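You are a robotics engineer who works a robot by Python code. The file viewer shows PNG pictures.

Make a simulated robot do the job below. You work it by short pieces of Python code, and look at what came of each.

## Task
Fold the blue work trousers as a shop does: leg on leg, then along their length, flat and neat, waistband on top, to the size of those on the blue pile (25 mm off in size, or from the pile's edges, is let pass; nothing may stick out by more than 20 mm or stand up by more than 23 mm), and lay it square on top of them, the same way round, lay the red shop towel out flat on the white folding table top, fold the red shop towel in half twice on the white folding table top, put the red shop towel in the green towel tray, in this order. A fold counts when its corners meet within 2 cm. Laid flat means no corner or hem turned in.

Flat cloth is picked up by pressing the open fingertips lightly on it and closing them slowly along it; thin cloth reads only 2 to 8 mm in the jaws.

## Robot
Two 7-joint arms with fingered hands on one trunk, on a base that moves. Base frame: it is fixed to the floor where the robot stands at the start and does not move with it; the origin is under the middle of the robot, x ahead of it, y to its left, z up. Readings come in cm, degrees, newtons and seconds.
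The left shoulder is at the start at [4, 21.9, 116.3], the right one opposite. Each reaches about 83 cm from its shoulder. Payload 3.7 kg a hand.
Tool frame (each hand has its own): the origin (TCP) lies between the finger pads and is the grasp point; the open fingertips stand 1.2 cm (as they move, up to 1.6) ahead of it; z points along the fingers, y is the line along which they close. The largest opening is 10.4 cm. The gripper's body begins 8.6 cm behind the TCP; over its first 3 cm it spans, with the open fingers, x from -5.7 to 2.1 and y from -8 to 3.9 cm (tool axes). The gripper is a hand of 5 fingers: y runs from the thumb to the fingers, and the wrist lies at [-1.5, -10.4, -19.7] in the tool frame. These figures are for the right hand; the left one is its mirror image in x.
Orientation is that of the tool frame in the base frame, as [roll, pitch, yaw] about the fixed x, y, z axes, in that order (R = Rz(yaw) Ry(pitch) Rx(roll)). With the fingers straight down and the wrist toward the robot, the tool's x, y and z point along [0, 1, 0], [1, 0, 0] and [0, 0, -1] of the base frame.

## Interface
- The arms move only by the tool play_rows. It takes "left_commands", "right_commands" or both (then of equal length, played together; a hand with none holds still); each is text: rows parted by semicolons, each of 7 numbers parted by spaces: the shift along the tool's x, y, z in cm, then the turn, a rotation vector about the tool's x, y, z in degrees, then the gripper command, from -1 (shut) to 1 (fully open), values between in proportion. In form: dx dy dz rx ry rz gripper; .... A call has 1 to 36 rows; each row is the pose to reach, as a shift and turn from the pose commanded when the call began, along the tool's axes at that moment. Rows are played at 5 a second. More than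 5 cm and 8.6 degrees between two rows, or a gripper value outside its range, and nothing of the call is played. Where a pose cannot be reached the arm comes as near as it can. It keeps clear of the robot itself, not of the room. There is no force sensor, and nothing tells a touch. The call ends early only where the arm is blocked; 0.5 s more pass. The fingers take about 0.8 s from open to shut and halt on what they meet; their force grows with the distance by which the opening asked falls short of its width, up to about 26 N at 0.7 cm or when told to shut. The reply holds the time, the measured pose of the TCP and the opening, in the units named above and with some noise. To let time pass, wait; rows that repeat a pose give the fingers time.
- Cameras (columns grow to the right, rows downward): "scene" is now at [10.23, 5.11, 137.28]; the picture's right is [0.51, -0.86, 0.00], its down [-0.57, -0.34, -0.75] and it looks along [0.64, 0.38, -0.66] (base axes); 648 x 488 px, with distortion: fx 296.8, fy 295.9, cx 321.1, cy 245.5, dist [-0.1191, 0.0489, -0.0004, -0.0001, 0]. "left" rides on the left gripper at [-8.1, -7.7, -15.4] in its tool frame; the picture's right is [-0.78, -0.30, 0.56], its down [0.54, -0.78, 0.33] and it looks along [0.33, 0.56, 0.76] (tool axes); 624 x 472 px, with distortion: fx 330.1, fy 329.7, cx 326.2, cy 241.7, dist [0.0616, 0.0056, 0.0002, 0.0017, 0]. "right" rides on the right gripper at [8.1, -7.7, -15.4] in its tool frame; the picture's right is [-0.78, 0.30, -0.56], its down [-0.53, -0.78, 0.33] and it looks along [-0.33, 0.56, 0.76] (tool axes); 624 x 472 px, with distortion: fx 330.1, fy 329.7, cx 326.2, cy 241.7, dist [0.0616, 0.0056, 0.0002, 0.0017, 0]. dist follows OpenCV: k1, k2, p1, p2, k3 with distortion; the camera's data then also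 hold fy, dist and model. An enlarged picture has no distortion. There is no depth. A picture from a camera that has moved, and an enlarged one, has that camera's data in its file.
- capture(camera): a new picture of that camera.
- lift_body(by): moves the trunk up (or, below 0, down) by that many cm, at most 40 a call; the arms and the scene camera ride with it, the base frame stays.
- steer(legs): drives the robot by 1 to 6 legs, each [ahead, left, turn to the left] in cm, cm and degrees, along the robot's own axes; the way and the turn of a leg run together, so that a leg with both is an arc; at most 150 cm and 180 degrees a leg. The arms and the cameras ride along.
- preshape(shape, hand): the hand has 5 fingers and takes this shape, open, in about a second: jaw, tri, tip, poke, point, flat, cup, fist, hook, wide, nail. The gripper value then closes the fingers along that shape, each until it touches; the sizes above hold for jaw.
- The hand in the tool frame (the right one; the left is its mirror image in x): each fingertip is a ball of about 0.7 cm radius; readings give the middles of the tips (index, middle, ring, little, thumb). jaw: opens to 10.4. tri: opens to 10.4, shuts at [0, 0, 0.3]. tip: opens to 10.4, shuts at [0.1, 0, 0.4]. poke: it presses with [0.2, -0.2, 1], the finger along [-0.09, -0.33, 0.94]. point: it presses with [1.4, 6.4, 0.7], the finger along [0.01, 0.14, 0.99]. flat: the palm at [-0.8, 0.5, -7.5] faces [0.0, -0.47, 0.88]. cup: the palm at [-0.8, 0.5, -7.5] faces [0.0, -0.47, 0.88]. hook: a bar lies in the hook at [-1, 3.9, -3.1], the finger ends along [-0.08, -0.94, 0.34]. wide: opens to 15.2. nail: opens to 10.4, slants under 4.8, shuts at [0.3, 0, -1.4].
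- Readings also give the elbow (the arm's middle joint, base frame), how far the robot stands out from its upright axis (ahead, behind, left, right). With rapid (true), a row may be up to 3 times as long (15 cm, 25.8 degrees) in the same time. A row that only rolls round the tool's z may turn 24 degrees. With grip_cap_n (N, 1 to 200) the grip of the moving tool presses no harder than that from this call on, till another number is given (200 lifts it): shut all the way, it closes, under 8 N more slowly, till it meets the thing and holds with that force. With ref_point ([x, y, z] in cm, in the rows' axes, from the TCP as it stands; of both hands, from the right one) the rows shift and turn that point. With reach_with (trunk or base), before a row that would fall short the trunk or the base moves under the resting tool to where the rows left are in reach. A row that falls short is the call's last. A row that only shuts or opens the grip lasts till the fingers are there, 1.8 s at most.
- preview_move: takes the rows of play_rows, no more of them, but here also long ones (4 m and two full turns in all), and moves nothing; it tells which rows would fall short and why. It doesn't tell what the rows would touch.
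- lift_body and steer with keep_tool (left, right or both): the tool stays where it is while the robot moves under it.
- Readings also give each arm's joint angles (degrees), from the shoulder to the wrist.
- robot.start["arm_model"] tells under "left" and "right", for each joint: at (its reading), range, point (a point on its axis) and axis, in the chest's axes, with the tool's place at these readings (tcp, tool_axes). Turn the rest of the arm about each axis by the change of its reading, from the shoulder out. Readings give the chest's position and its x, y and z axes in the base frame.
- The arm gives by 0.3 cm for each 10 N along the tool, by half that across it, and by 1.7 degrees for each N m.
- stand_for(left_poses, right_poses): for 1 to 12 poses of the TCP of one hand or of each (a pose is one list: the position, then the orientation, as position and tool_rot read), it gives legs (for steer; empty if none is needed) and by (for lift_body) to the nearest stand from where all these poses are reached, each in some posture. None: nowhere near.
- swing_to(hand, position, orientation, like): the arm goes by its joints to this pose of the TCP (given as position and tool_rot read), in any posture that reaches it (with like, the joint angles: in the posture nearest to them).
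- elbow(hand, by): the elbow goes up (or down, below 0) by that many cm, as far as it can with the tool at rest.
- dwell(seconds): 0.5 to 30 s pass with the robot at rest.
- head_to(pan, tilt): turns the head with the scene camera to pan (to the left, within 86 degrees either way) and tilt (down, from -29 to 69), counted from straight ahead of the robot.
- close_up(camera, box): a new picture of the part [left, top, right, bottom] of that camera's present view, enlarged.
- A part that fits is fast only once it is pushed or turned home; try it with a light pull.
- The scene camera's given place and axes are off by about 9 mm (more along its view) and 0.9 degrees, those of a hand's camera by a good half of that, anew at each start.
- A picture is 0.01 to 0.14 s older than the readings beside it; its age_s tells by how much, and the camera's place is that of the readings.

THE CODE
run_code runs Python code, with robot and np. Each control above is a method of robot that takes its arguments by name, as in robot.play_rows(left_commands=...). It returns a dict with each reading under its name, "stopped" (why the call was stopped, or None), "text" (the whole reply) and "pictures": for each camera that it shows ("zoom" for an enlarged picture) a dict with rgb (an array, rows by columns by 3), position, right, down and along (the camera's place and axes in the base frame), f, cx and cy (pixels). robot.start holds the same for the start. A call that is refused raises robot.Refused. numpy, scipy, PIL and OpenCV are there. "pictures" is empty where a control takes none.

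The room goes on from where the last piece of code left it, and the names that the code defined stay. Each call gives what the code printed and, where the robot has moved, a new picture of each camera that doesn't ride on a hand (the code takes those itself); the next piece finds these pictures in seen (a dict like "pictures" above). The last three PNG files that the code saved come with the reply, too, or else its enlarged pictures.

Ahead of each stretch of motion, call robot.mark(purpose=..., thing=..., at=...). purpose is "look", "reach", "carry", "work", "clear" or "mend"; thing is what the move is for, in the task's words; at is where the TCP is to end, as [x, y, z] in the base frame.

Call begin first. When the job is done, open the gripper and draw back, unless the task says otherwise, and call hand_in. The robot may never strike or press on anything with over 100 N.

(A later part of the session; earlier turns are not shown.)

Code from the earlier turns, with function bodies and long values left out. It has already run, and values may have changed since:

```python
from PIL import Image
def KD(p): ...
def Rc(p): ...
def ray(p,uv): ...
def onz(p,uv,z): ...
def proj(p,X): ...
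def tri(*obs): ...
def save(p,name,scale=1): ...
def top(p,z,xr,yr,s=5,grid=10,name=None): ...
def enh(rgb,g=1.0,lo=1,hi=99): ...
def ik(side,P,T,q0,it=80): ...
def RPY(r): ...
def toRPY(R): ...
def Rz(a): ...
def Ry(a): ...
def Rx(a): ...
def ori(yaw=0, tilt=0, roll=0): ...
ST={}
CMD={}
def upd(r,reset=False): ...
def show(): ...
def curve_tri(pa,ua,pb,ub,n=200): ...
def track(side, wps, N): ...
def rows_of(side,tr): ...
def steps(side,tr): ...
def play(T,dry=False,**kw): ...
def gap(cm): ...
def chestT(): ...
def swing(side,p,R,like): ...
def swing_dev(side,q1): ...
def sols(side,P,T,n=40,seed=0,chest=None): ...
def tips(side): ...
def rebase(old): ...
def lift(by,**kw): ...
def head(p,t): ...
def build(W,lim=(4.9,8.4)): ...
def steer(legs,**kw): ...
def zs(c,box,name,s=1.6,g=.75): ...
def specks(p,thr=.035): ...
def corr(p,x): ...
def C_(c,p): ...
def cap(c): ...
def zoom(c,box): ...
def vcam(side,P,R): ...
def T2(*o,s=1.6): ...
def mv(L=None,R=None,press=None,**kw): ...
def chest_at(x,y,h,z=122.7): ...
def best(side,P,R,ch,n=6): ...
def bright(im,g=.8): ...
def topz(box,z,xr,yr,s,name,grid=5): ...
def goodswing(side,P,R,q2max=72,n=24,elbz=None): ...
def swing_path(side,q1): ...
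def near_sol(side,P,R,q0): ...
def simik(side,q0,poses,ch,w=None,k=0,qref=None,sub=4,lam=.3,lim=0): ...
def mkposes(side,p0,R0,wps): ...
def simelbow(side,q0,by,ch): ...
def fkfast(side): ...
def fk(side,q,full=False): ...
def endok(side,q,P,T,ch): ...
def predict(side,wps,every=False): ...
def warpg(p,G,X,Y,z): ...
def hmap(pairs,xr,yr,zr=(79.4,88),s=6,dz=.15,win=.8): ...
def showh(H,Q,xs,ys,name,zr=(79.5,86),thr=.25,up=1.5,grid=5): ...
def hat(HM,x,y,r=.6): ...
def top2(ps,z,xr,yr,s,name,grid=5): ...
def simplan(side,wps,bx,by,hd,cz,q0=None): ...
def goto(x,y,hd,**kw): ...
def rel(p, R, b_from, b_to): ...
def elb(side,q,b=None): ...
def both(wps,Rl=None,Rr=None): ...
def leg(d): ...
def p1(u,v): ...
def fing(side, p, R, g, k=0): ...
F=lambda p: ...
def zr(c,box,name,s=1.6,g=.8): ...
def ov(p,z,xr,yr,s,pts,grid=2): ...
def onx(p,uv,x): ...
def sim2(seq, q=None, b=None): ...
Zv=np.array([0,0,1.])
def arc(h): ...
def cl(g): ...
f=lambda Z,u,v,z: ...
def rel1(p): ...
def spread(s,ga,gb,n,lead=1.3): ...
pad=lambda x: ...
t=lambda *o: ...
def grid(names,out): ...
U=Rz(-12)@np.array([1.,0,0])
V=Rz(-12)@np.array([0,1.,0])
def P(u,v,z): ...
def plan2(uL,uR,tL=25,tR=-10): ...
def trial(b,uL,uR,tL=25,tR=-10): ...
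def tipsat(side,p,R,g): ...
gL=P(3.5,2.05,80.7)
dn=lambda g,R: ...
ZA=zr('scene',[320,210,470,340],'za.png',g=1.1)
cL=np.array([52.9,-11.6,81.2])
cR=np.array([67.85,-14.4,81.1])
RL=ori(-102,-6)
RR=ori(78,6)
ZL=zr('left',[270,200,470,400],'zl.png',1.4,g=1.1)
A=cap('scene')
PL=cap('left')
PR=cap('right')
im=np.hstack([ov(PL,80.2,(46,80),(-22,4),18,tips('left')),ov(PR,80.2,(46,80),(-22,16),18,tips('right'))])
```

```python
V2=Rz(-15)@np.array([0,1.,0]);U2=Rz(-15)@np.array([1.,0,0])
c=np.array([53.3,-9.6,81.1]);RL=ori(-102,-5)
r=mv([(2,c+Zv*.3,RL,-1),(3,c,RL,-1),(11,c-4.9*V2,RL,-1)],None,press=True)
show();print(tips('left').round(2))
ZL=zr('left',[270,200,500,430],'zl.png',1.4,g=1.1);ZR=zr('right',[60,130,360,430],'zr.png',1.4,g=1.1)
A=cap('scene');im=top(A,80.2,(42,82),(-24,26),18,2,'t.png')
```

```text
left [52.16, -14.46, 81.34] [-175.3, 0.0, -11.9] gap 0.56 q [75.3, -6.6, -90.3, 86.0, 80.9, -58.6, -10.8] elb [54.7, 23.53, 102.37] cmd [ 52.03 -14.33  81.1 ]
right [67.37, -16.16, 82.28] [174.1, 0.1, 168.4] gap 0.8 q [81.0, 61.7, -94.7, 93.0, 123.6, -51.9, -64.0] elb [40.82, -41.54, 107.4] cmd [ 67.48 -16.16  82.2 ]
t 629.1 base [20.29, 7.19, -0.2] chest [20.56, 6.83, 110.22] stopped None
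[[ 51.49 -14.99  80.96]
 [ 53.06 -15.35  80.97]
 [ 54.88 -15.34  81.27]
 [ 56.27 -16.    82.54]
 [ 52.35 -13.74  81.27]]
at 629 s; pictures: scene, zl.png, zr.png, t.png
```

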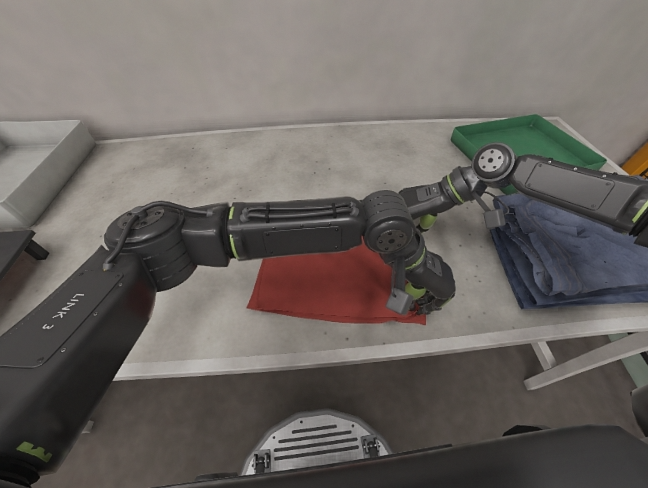

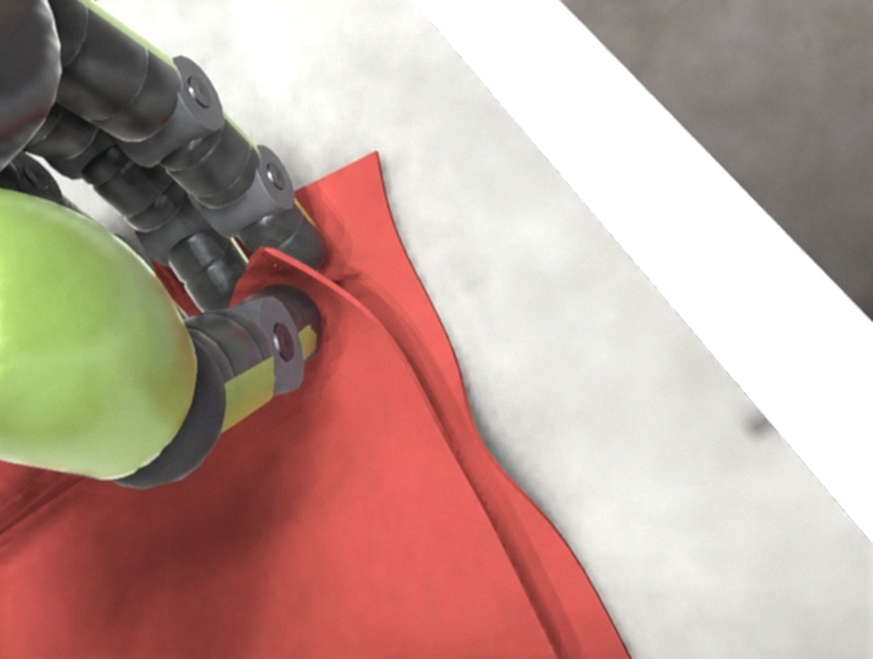

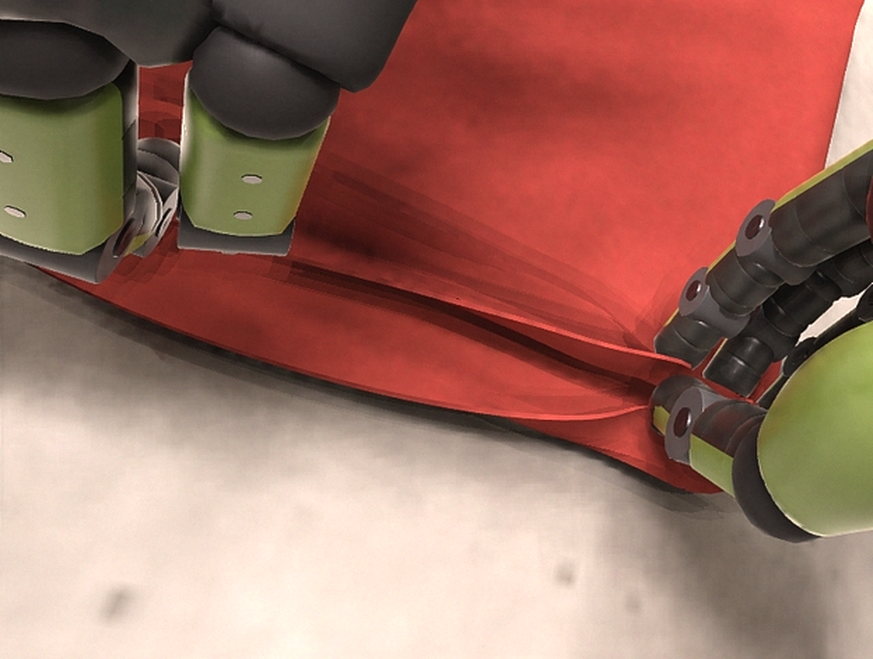

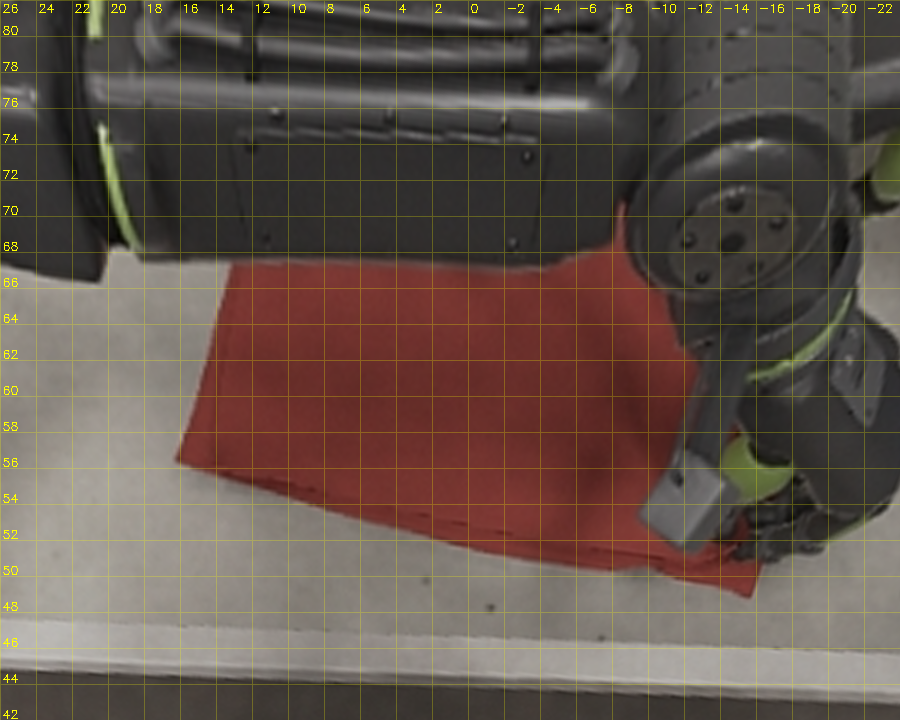

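```python
ZA1=zr('scene',[238,278,298,323],'za.png',1.6,g=1.2)
im=top(ZA1,80.1,(52,64),(6,20),60,1,'t.png')
ZR=zr('right',[250,0,450,200],'zr.png',1.2,g=1.1)
```

```text
at 629 s; pictures: za.png, t.png, zr.png
```

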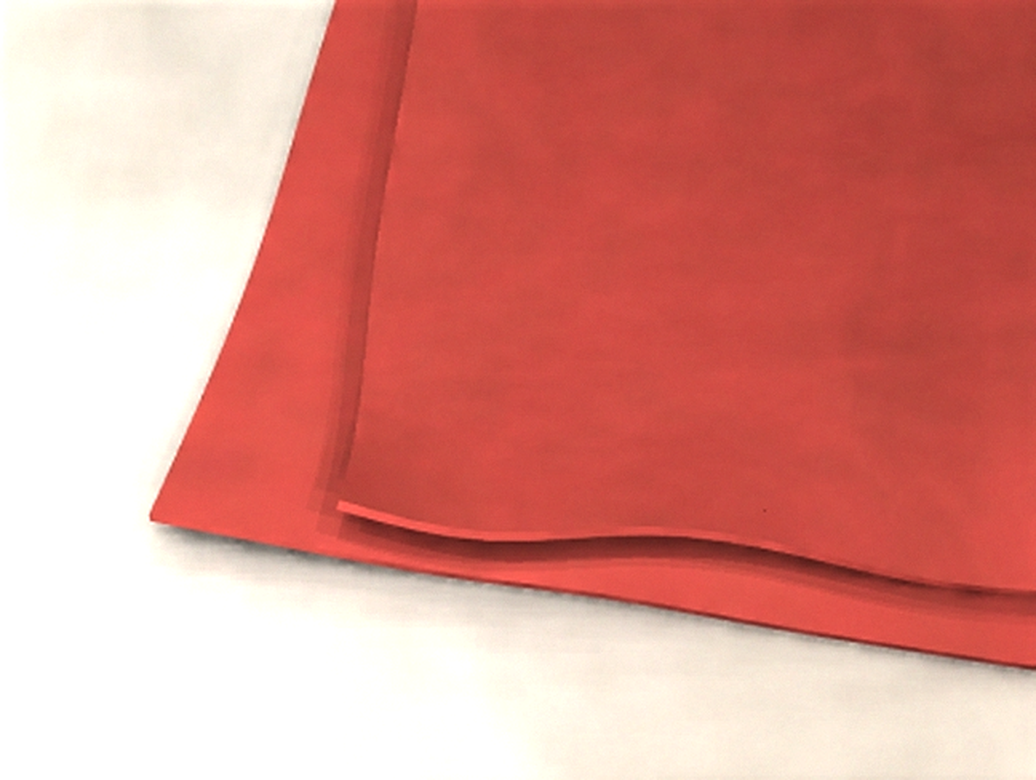

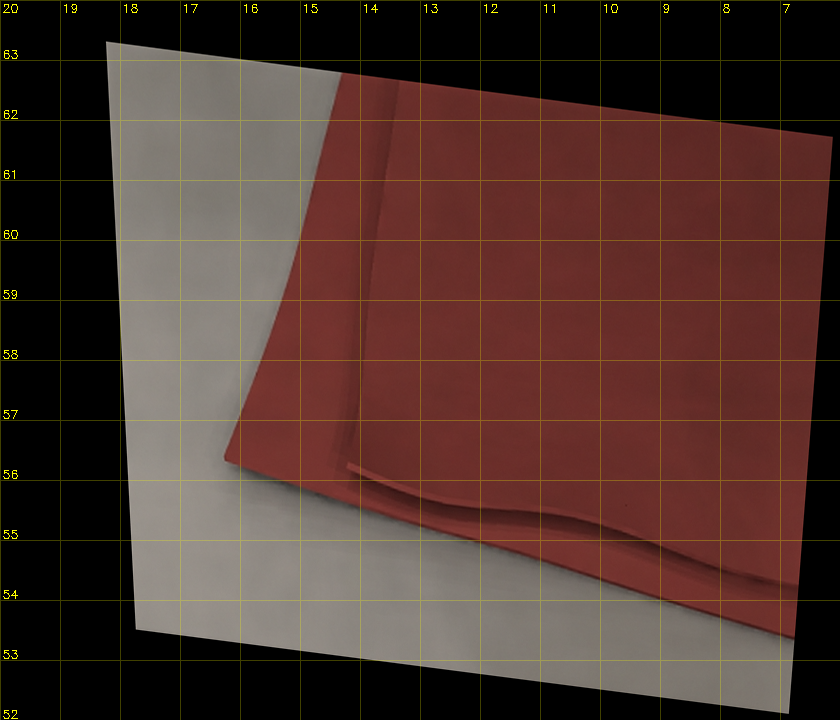

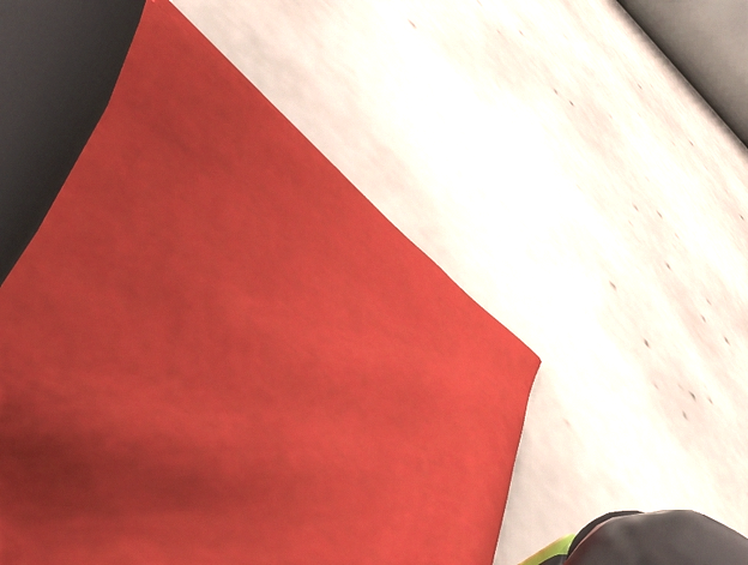

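```python
robot.mark(purpose='clear',thing='red shop towel',at=[70,15,90])
cL=CMD['left'][0].copy();cR=CMD['right'][0].copy()
WL=[(2,cL-.6*V+Zv*.75,ori(-102,-2),gap(2.5)),(6,cL-4.4*V+Zv*.75,ori(-102,0),gap(2.5)),(9,cL-4.5*V+Zv*5,ori(-100,0),gap(2.5)),(12,[54,-11,90],ori(-88,0),gap(1.5)),(24,[72,14,90],ori(-20,0),-1)]
WR=[(2,cR-.6*V-Zv*.1,ori(78,3),gap(2.5)),(6,cR-4.2*V-Zv*.35,ori(78,0),gap(2.5)),(9,cR-4.3*V+Zv*4.5,ori(78,0),gap(2.5)),(13,[67,-20,90],ori(76,0),gap(1.5)),(24,[66,-16,90],ori(20,0),-1)]
q=sim2([('arm',WL,WR)])
r=mv(WL,WR,grip_cap_n=200)
show()
A=cap('scene');PL=cap('left');PR=cap('right')
ZA=zr('scene',[230,210,450,350],'za.png',g=1.2)
im=top(A,80.2,(42,82),(-26,24),18,2,'t.png')
```

```text
left 0.0 12 [ 82  36 -81 108  56 -73  54] q2max 36.0 elb [ 51.3  45.8 107. ]
right 0.0 21 [  99   68 -101  123   67  -56   43] q2max 70.0 elb [ 37.9 -43.7 111.9]
left [71.96, 13.85, 89.98] [180.0, 0.2, 70.0] gap 0.0 q [87.0, 36.2, -87.3, 107.3, 58.0, -69.0, 56.4] elb [51.13, 46.22, 108.96] cmd [72. 14. 90.]
right [65.94, -16.04, 90.01] [179.7, 0.0, 110.7] gap 0.0 q [96.8, 68.3, -98.9, 123.0, 66.8, -56.6, 41.6] elb [37.63, -43.44, 111.27] cmd [ 66. -16.  90.]
t 634.4 base [20.29, 7.19, -0.2] chest [20.64, 6.96, 110.31] stopped None
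at 634 s; pictures: scene, za.png, t.png
```

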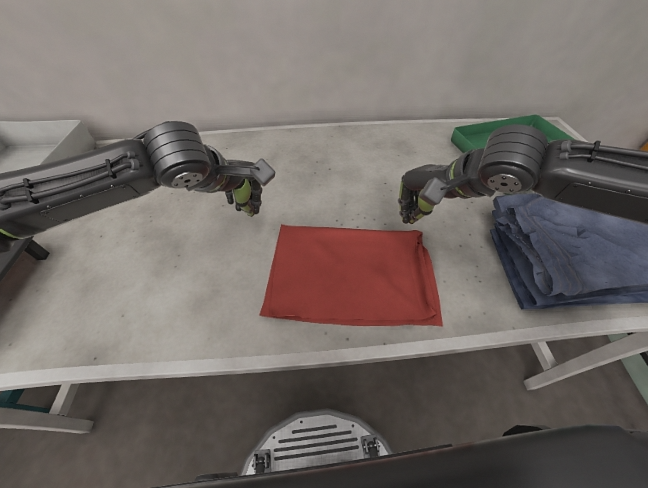

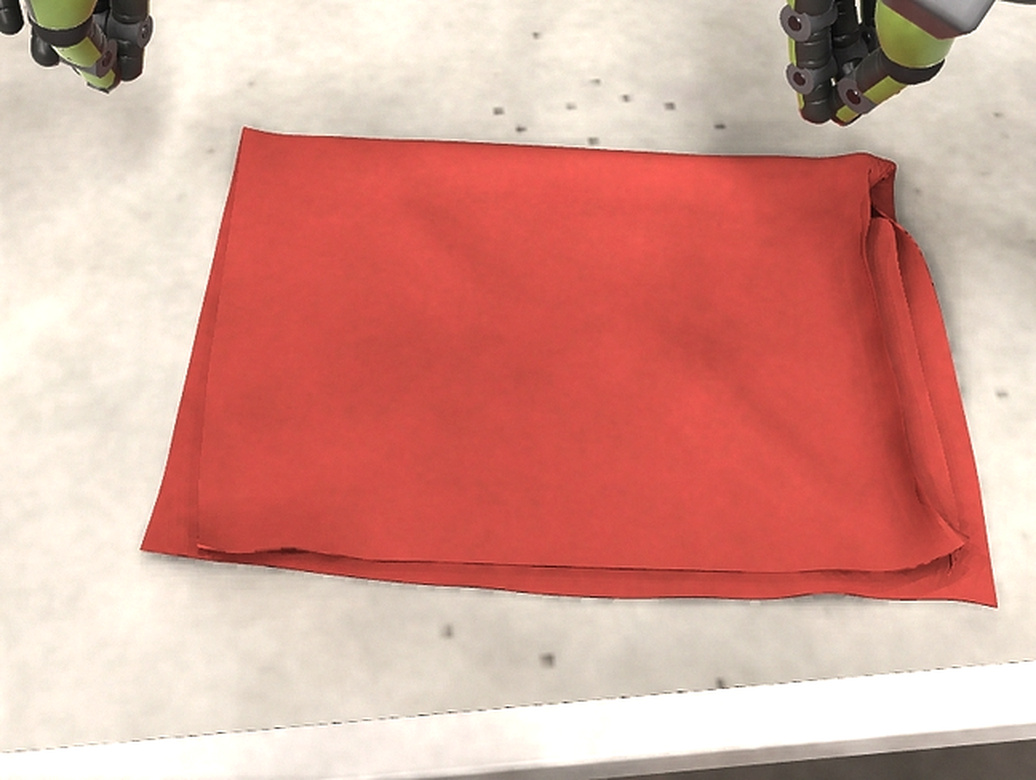

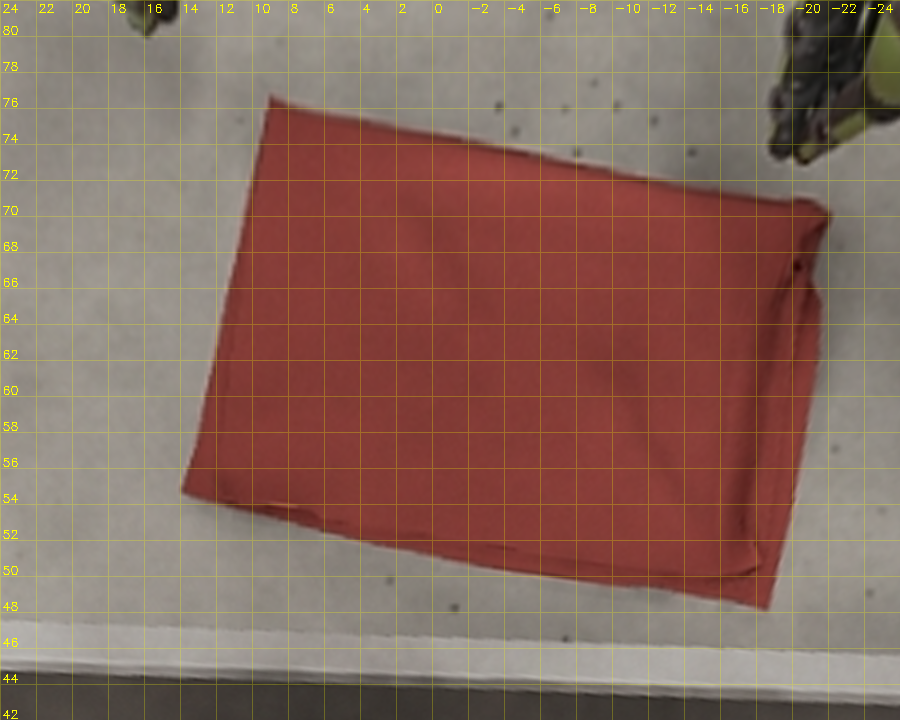

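```python
Image.fromarray(np.hstack([PL['rgb'],PR['rgb']])).save('h.png')
ZA=zr('scene',[395,220,475,335],'za.png',g=1.2)
ZR=zr('right',[150,230,390,470],'zr.png',g=1.2)
```

```text
at 634 s; pictures: h.png, za.png, zr.png
```

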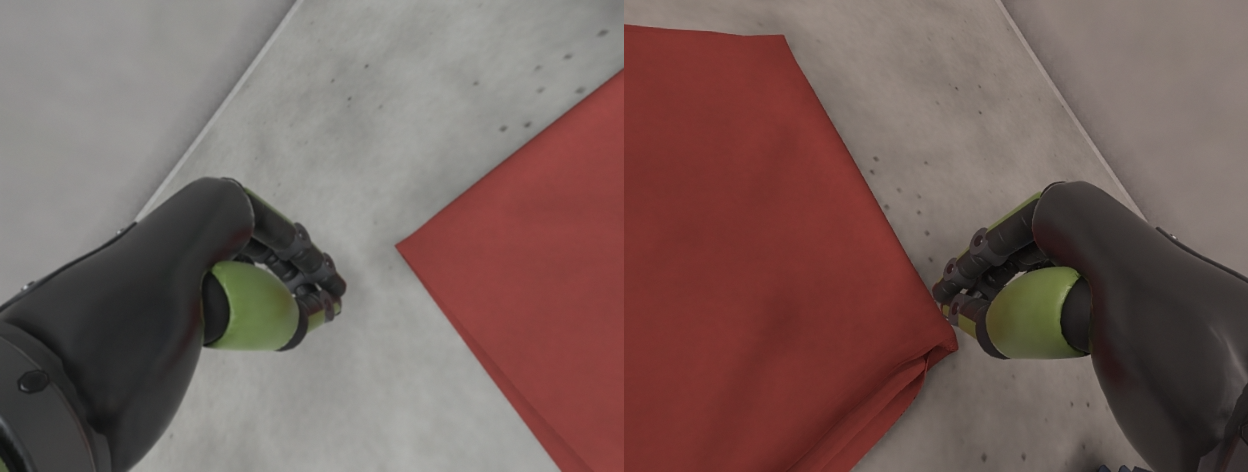

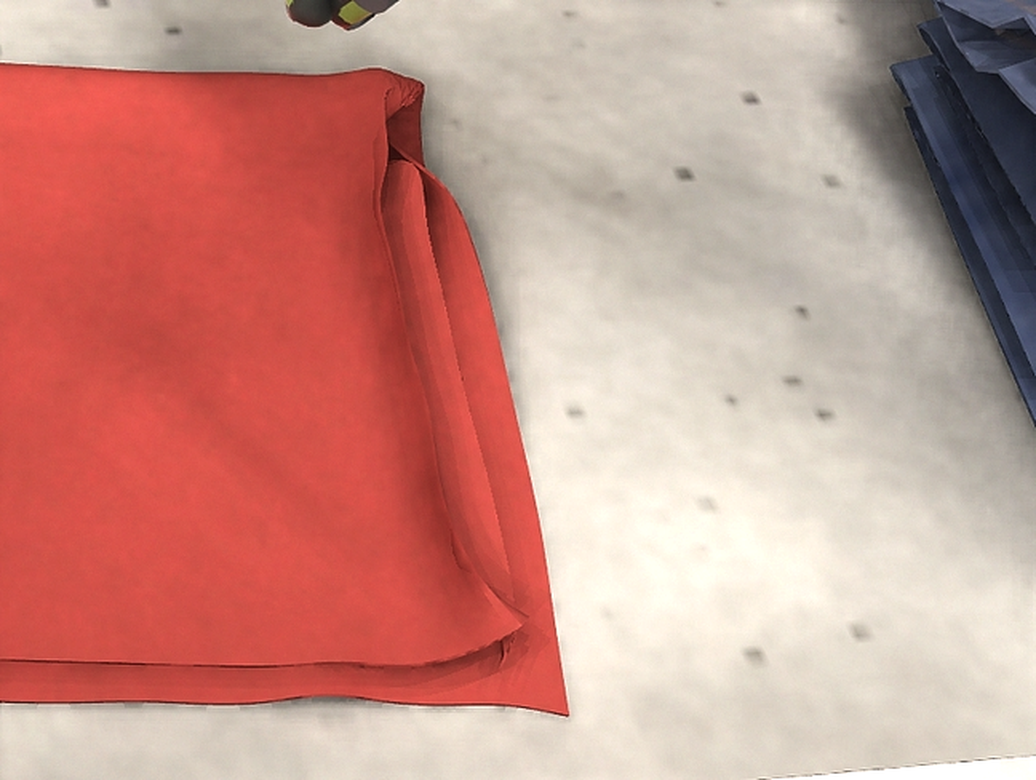

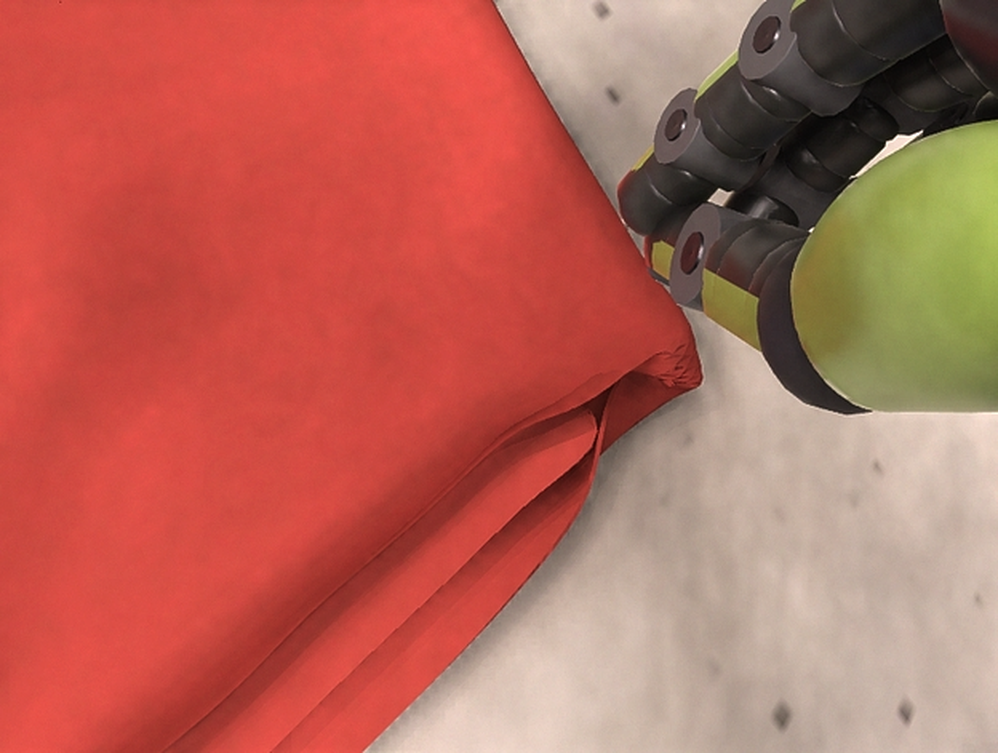

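```python
U=Rz(-11.5)@np.array([1.,0,0]);V=Rz(-11.5)@np.array([0,1.,0]);O=np.array([48.2,-18.7,0])
b0=np.array((*ST['robot x, y, heading'],ST['chest position'][2]))
pin=P(5.5,27.5,80.85);Rp=ori(-15,0)
Rw=ori(70,0)
def stroke(u,k,du=0): return [(k,P(u,6.5,83.3),Rw,-1),(k+2,P(u,5.5,81.55),Rw,-1),(k+5,P(u+du*.4,2.5,81.3),Rw,-1),(k+10,P(u+du,-2.6,81.15),Rw,-1),(k+12,P(u+du,-3.0,83.3),Rw,-1)]
WL=[(6,pin+Zv*2,Rp,-1),(9,pin,Rp,-1)]
WR=stroke(17.6,9)+stroke(3.6,27,-1.0)
# the turn
def turnpath(pL,pR,yL,yR,n=24,ang=-76,c1=(59.3,-2),fr=.66):
    c0=P(11.2,16.7,0);WL=[];WR=[]
    for k in range(4,n+1,4):
        f=k/n;a=ang*f;c=c0+(np.r_[c1,0]-c0)*f**2
        WL.append((k,c+Rz(a)@(pL-c0),ori(yL+a*fr,0),-1));WR.append((k,c+Rz(a)@(pR-c0),ori(yR+a*fr,0),-1))
    return WL,WR
TLp,TRp=turnpath(pin,P(17.5,7,81),-15,70)
print(TLp[-1][1],TRp[-1][1])
for b in ([10,2,-3,110],[8,0,-3,110],[12,0,-3,113],[10,-2,0,113]):
    print(b);sim2([('base',b),('arm',WL,WR),('arm',None,[(8,P(17.5,7,81),Rw,-1)]),('arm',TLp,TRp)])
```

```text
[69.84  4.17 80.85] [49.88 -8.72 81.  ]
[10, 2, -3, 110]
left 0.0 31 [ 77  37 -93 112  41 -70  73] q2max 37.0 elb [ 42.1  39.5 104.1]
right 0.0 22 [ 83  69 -95 112 106 -49 -39] q2max 69.0 elb [ 24.7 -49.9 108.2]
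right 0.0 34 [ 81  36 -92  69 114 -54 -51] q2max 67.0 elb [ 38.6 -38.8 105.7]
left 0.0 32 [ 78  25 -88  67  97 -49 -27] q2max 38.0 elb [ 44.9  33.5 104.1]
right 0.0 15 [  80   44 -100  129   38  -68   74] q2max 52.0 elb [ 35.7 -42.2 105.5]
[8, 0, -3, 110]
left 0.0 33 [ 77  39 -92 109  43 -66  68] q2max 40.0 elb [ 39.5  38.5 104.3]
right 0.0 22 [ 83  63 -95 109 105 -49 -37] q2max 67.0 elb [ 25.7 -50.5 107.8]
right 0.0 37 [ 80  30 -90  62 114 -55 -52] q2max 62.0 elb [ 38.3 -38.  105.1]
left 0.0 35 [ 77  24 -85  60 100 -52 -34] q2max 40.0 elb [ 43.   30.9 103.7]
right 0.0 20 [  82   39 -101  124   40  -67   74] q2max 46.0 elb [ 35.7 -42.1 106. ]
[12, 0, -3, 113]
left 0.0 27 [ 73  41 -95 116  35 -68  75] q2max 41.0 elb [ 42.4  39.4 105.6]
right 0.0 22 [ 81  68 -99 116 100 -43 -34] q2max 68.0 elb [ 27.1 -51.7 110.5]
right 0.0 30 [ 78  36 -94  74 111 -48 -47] q2max 67.0 elb [ 40.4 -40.8 107.3]
left 0.0 29 [ 77  30 -93  73  98 -44 -26] q2max 42.0 elb [ 45.8  34.1 106.7]
right 0.0 14 [ 72  40 -99 130  30 -72  77] q2max 50.0 elb [ 38.3 -42.5 104.8]
[10, -2, 0, 113]
left 0.0 32 [ 74  39 -94 110  38 -64  69] q2max 40.0 elb [ 39.1  38.1 105.9]
right 0.0 22 [  82   67 -100  115   98  -42  -31] q2max 68.0 elb [ 28.3 -52.6 110.6]
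right 0.0 30 [ 78  36 -94  72 111 -48 -46] q2max 66.0 elb [ 40.5 -41.2 107.3]
left 0.0 34 [ 76  24 -88  62 101 -48 -36] q2max 40.0 elb [ 43.2  30.7 106. ]
right 0.0 17 [ 73  39 -99 127  31 -73  79] q2max 49.0 elb [ 38.9 -42.6 105.1]
at 634 s; pictures: none, as the robot has not moved
```

```python
robot.mark(purpose='mend',thing='right edge of the red shop towel',at=list(P(17.6,-3,83.3)))
r=goto(8,1,-3)
WL=[(6,pin+Zv*2,Rp,-1),(9,pin,Rp,-1)]
WR=stroke(17.6,10)
WR[-1]=(WR[-1][0]+1,P(15.5,-2.0,85.5),Rw,-1)
r=mv(WL,WR,press=('left',))
show();print(tips('left').round(2))
A=cap('scene');PL=cap('left');PR=cap('right')
ZA=zr('scene',[235,170,425,290],'za.png',g=1.2)
ZR=zr('right',[20,60,420,460],'zr.png',g=1.2)
```

```text
left [59.12, 7.17, 81.12] [179.5, 0.2, 75.0] gap 0.0 q [77.6, 37.3, -92.5, 108.1, 42.5, -66.6, 69.0] elb [39.56, 38.8, 104.87] cmd [59.07  7.15 80.85]
right [62.99, -23.86, 85.53] [-179.9, 0.1, 160.0] gap 0.0 q [82.6, 45.5, -87.0, 71.4, 115.4, -62.3, -55.5] elb [32.82, -43.6, 107.8] cmd [ 62.99 -23.75  85.5 ]
t 641.1 base [7.64, 0.95, -2.8] chest [7.91, 0.83, 110.4] stopped None
[[59.33  6.37 80.69]
 [59.96  8.08 80.78]
 [59.96  9.79 80.99]
 [60.49 11.19 82.39]
 [59.45  7.12 81.1 ]]
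at 641 s; pictures: scene, za.png, zr.png
```

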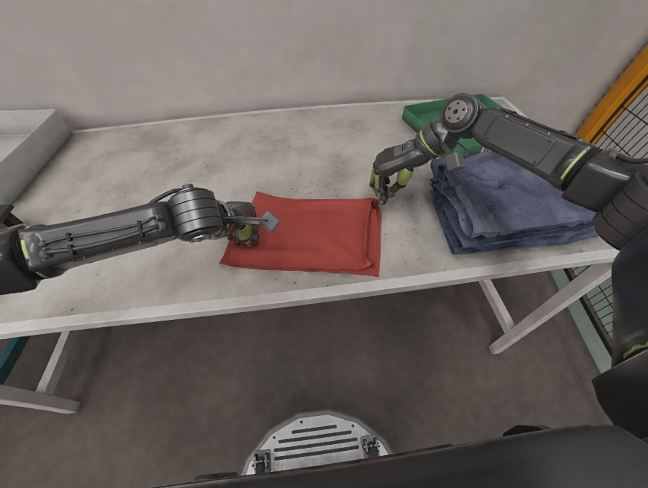

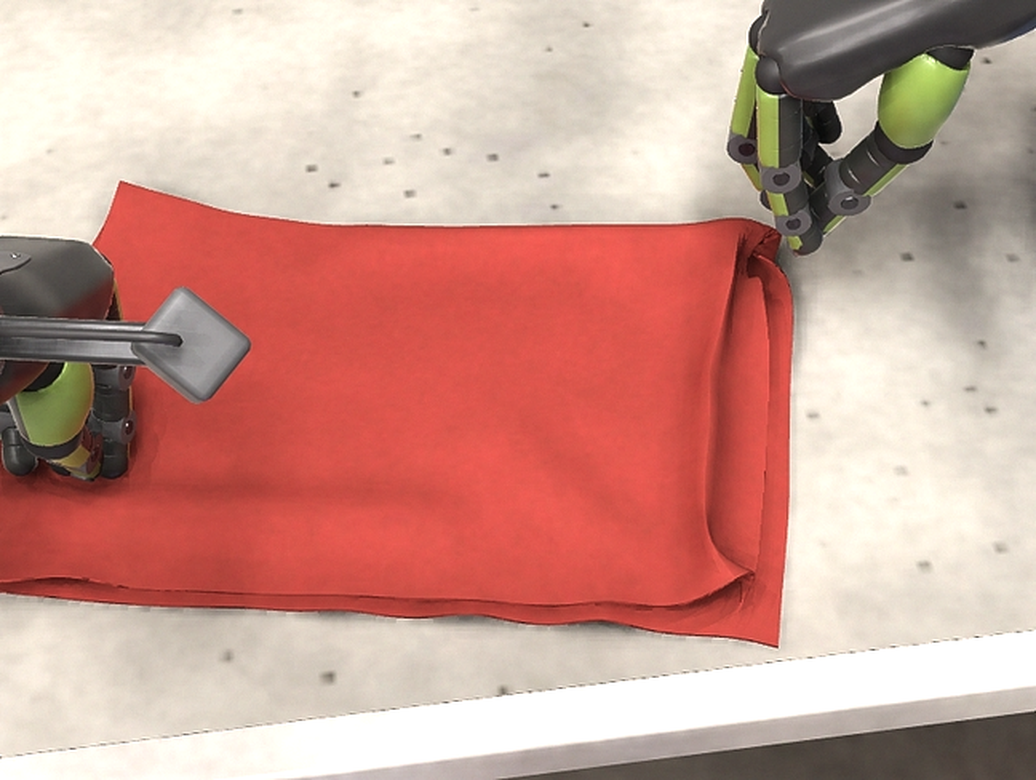

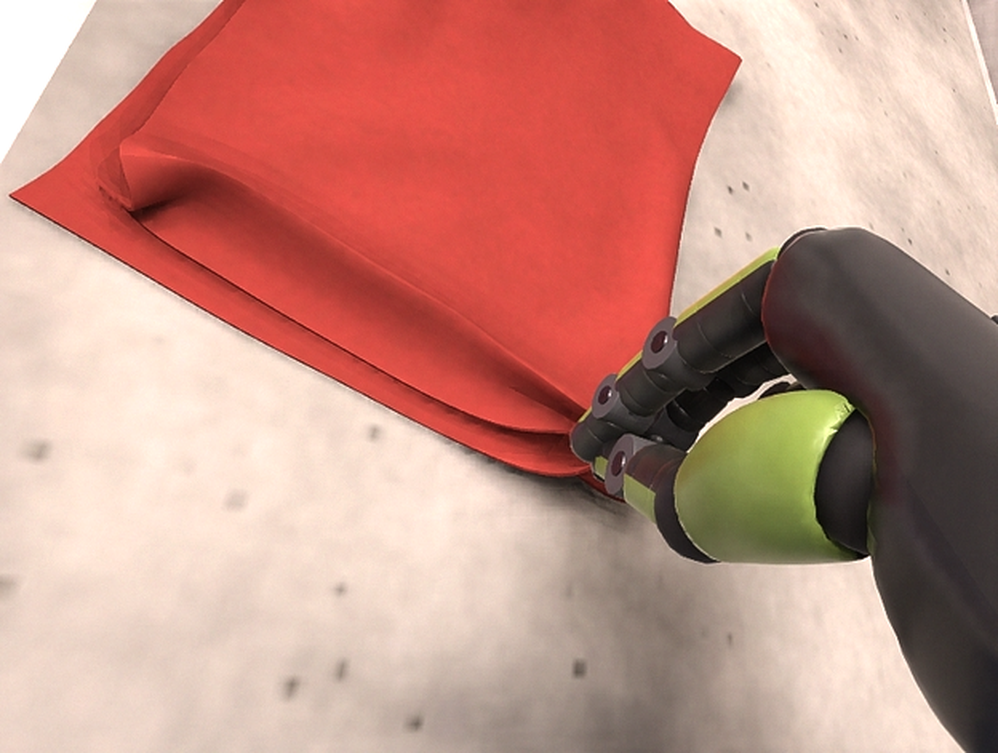

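```python
im=np.hstack([ov(PR,80.3,(44,78),(-28,-8),22,[]),ov(A,80.3,(44,78),(-28,-8),22,[])]);Image.fromarray(im).save('o.png')
im=top(A,80.2,(42,82),(-26,24),18,2,'t.png')
print('crest near',T2((ZA,752,573),(ZR,120,150)),'tip',T2((ZA,742,602),(ZR,131,211)),'B',T2((ZA,778,646),(ZR,10,196)),'FL',T2((ZA,120,181),(ZR,741,58)))
Image.fromarray(np.hstack([PL['rgb'],PR['rgb']])).save('h.png')
```

```text
crest near (array([ 48.8, -17. ,  82.1]), [0.28, 0.28]) tip (array([ 49.2, -17.2,  79.4]), [0.18, 0.18]) B (array([ 46.7, -17.9,  79.8]), [0.07, 0.07]) FL (array([75.6,  5. , 81.1]), [0.04, 0.04])
at 641 s; pictures: o.png, t.png, h.png
```

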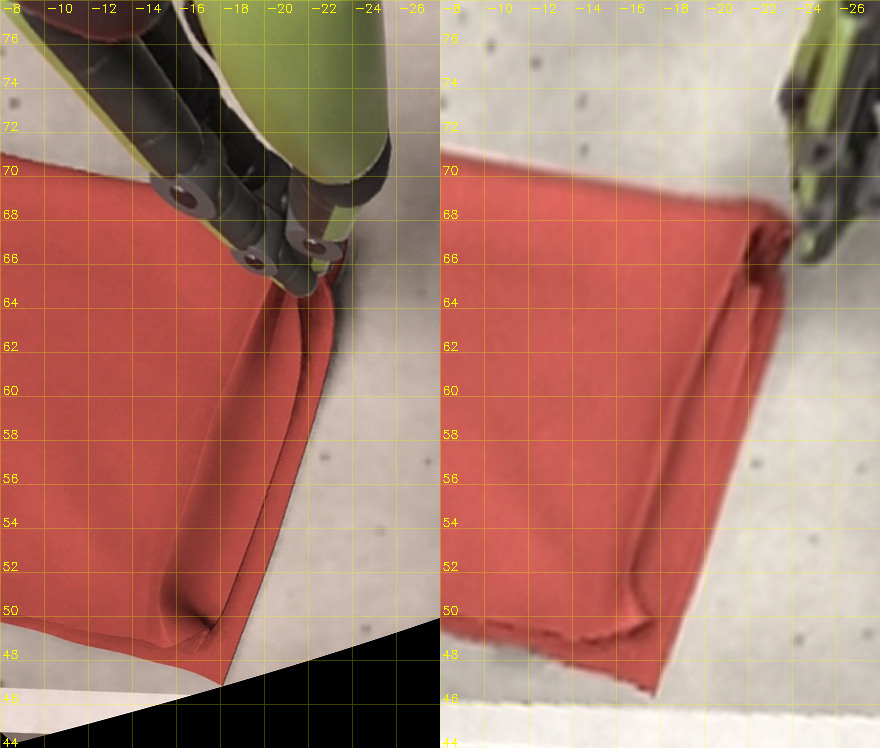

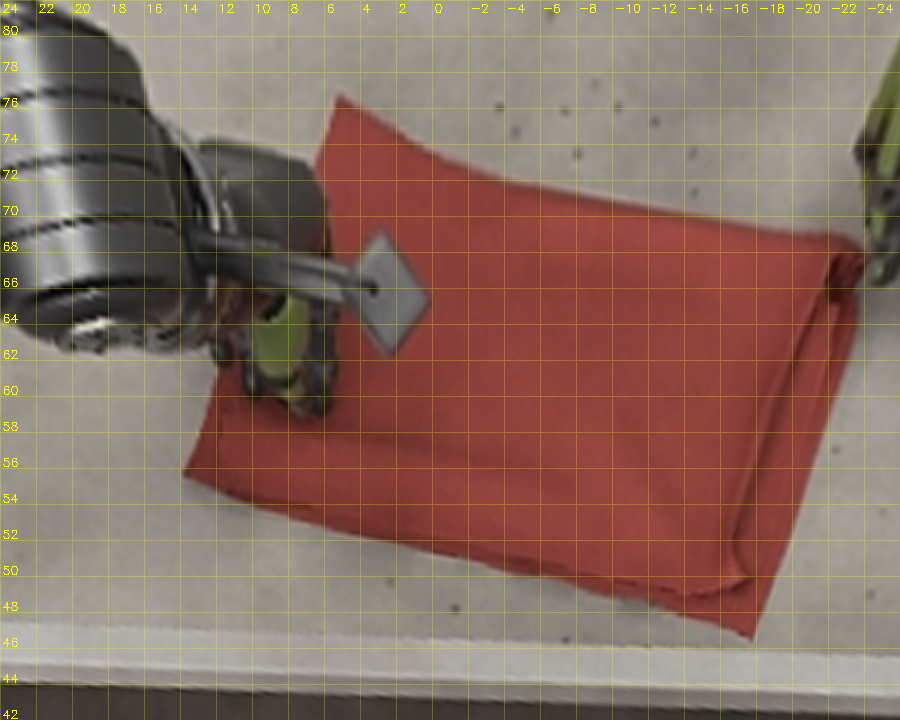

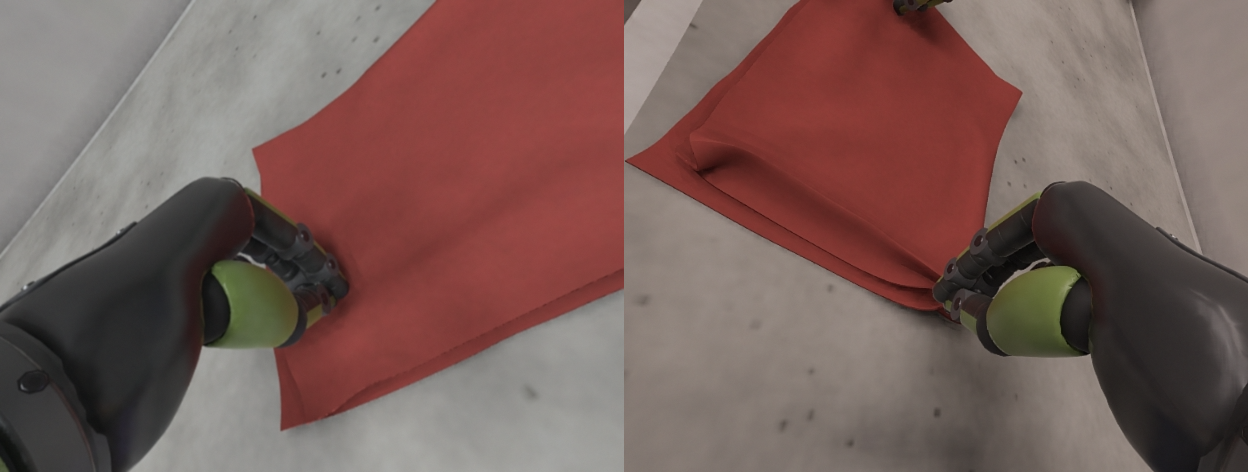

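```python
Rw=ori(73,6);pr=np.array([53.1,-19.0,80.85])
cl=CMD['left'][0].copy();d=Rz(-15)@np.array([0,1.,0])
robot.mark(purpose='mend',thing='top layer of the red shop towel',at=list(cl+1.7*d))
WR=[(5,pr+[0,-.5,4.2],Rw,-1),(8,pr+[0,-.15,1.3],Rw,-1),(10,pr,Rw,-1)]
WL=[(9,cl,Rp,-1),(11,cl+Zv*.3,Rp,-1),(17,cl+Zv*.3+1.8*d,Rp,-1)]
r=mv(WL,WR,press=True)
show();print(tips('left').round(2),tips('right').round(2))
A=cap('scene');PL=cap('left');PR=cap('right')
ZA=zr('scene',[215,170,425,290],'za.png',g=1.2)
ZR=zr('right',[160,160,460,460],'zr.png',g=1.2)
ZL=zr('left',[200,200,470,470],'zl.png',1.2,g=1.2)
```

```text
left [59.63, 8.88, 81.24] [179.8, 0.0, 74.9] gap 0.0 q [77.6, 39.8, -92.2, 107.8, 43.8, -65.0, 66.4] elb [38.94, 40.16, 104.87] cmd [59.54  8.89 81.15]
right [53.34, -18.72, 81.26] [173.5, 0.1, 162.9] gap 0.0 q [73.9, 57.6, -88.1, 98.7, 111.7, -46.2, -49.5] elb [27.21, -47.8, 105.37] cmd [ 53.1  -19.    80.85]
t 644.7 base [7.64, 0.96, -2.8] chest [7.84, 0.89, 110.41] stopped None
[[59.84  8.08 80.8 ]
 [60.47  9.79 80.9 ]
 [60.47 11.5  81.12]
 [61.02 12.89 82.52]
 [59.96  8.83 81.22]] [[ 52.82 -18.02  80.9 ]
 [ 54.44 -18.57  80.97]
 [ 55.87 -19.45  81.29]
 [ 57.34 -19.87  82.53]
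 [ 53.51 -18.36  81.31]]
at 645 s; pictures: scene, za.png, zr.png, zl.png
```

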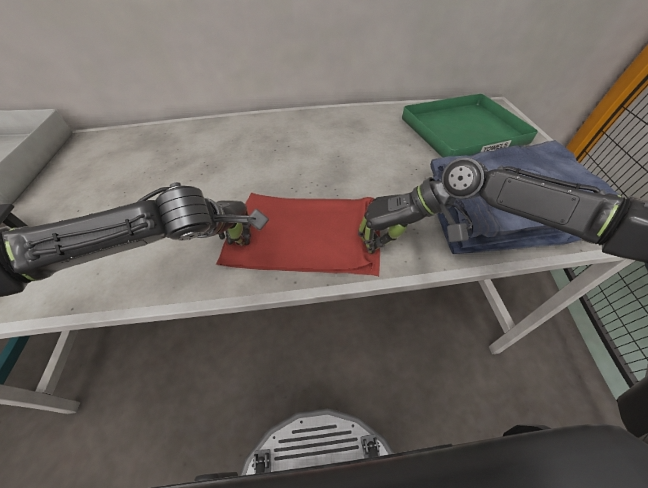

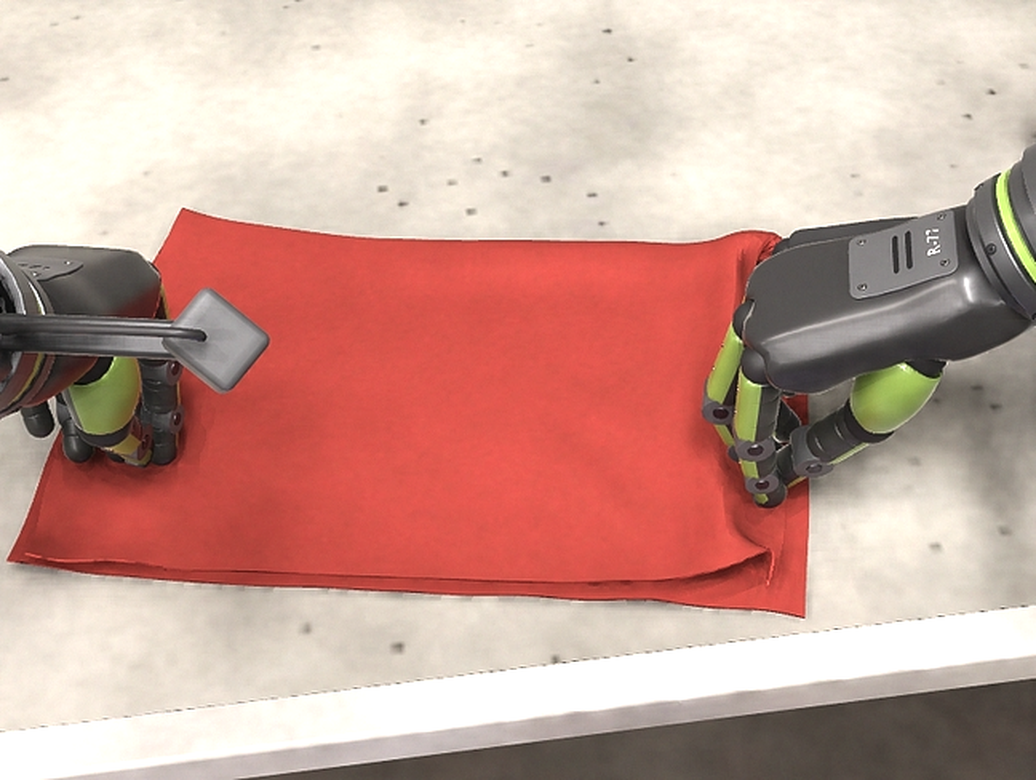

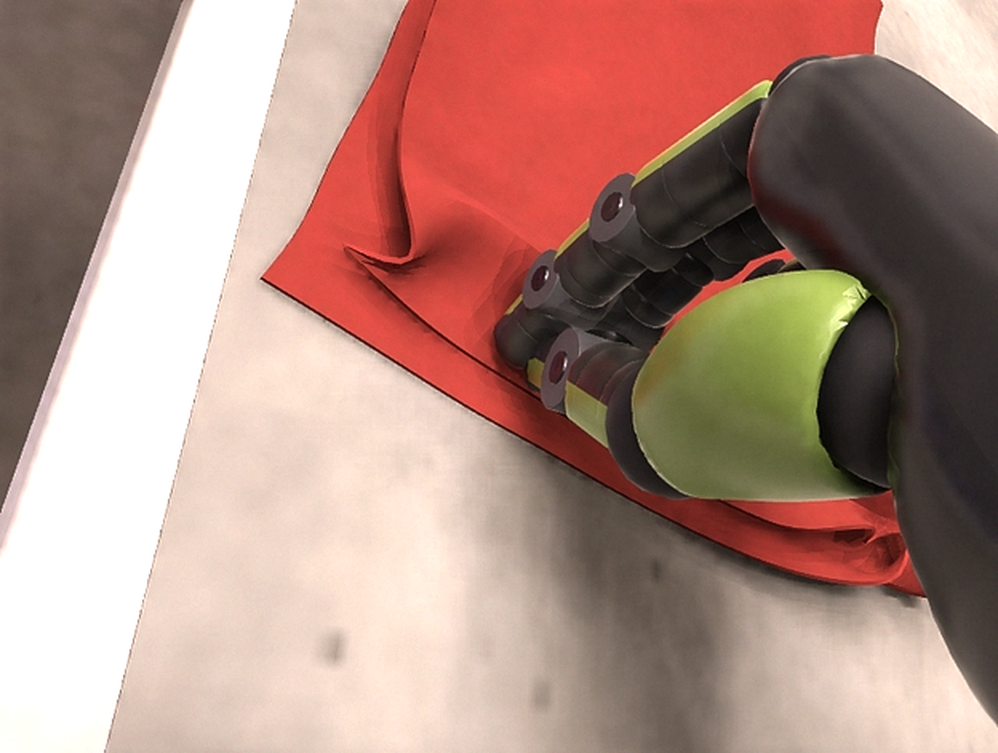

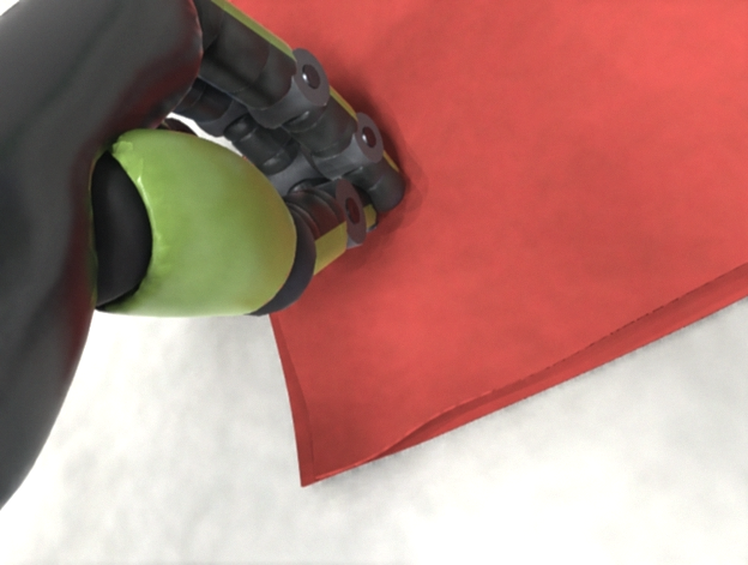

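```python
cl=CMD['left'][0].copy();cr=CMD['right'][0].copy()
WL=[(2,cl-Zv*.35,Rp,-1)]
WR=[(2,cr+Zv*.38,Rw,-1),(7,cr+Zv*.38-1.3*d,Rw,-1),(11,cr+Zv*3.6-0.6*d-1.0*U,Rw,-1)]
r=mv(WL,WR,press=('left',))
show();print(tips('right').round(2))
A=cap('scene');PL=cap('left');PR=cap('right')
ZA=zr('scene',[215,170,425,290],'za.png',g=1.2)
ZR=zr('right',[160,160,460,460],'zr.png',g=1.2)
im=np.hstack([ov(PR,80.3,(44,78),(-28,-8),22,[]),ov(A,80.3,(44,78),(-28,-8),22,[])]);Image.fromarray(im).save('o.png')
```

```text
left [59.67, 8.86, 81.27] [179.4, 0.0, 74.9] gap 0.0 q [77.8, 39.9, -92.0, 107.9, 43.9, -65.0, 66.3] elb [38.84, 40.38, 104.69] cmd [59.54  8.89 80.8 ]
right [52.11, -19.2, 84.32] [173.8, 0.0, 163.0] gap 0.0 q [79.0, 60.7, -89.0, 103.1, 112.5, -48.7, -46.0] elb [26.21, -48.56, 107.13] cmd [ 51.96 -19.38  84.45]
t 647.4 base [7.64, 0.95, -2.8] chest [7.88, 0.78, 110.13] stopped None
[[ 51.6  -18.4   83.98]
 [ 53.21 -19.05  84.03]
 [ 54.87 -19.58  84.38]
 [ 56.23 -19.92  85.52]
 [ 52.35 -18.87  84.39]]
at 647 s; pictures: scene, za.png, zr.png, o.png
```

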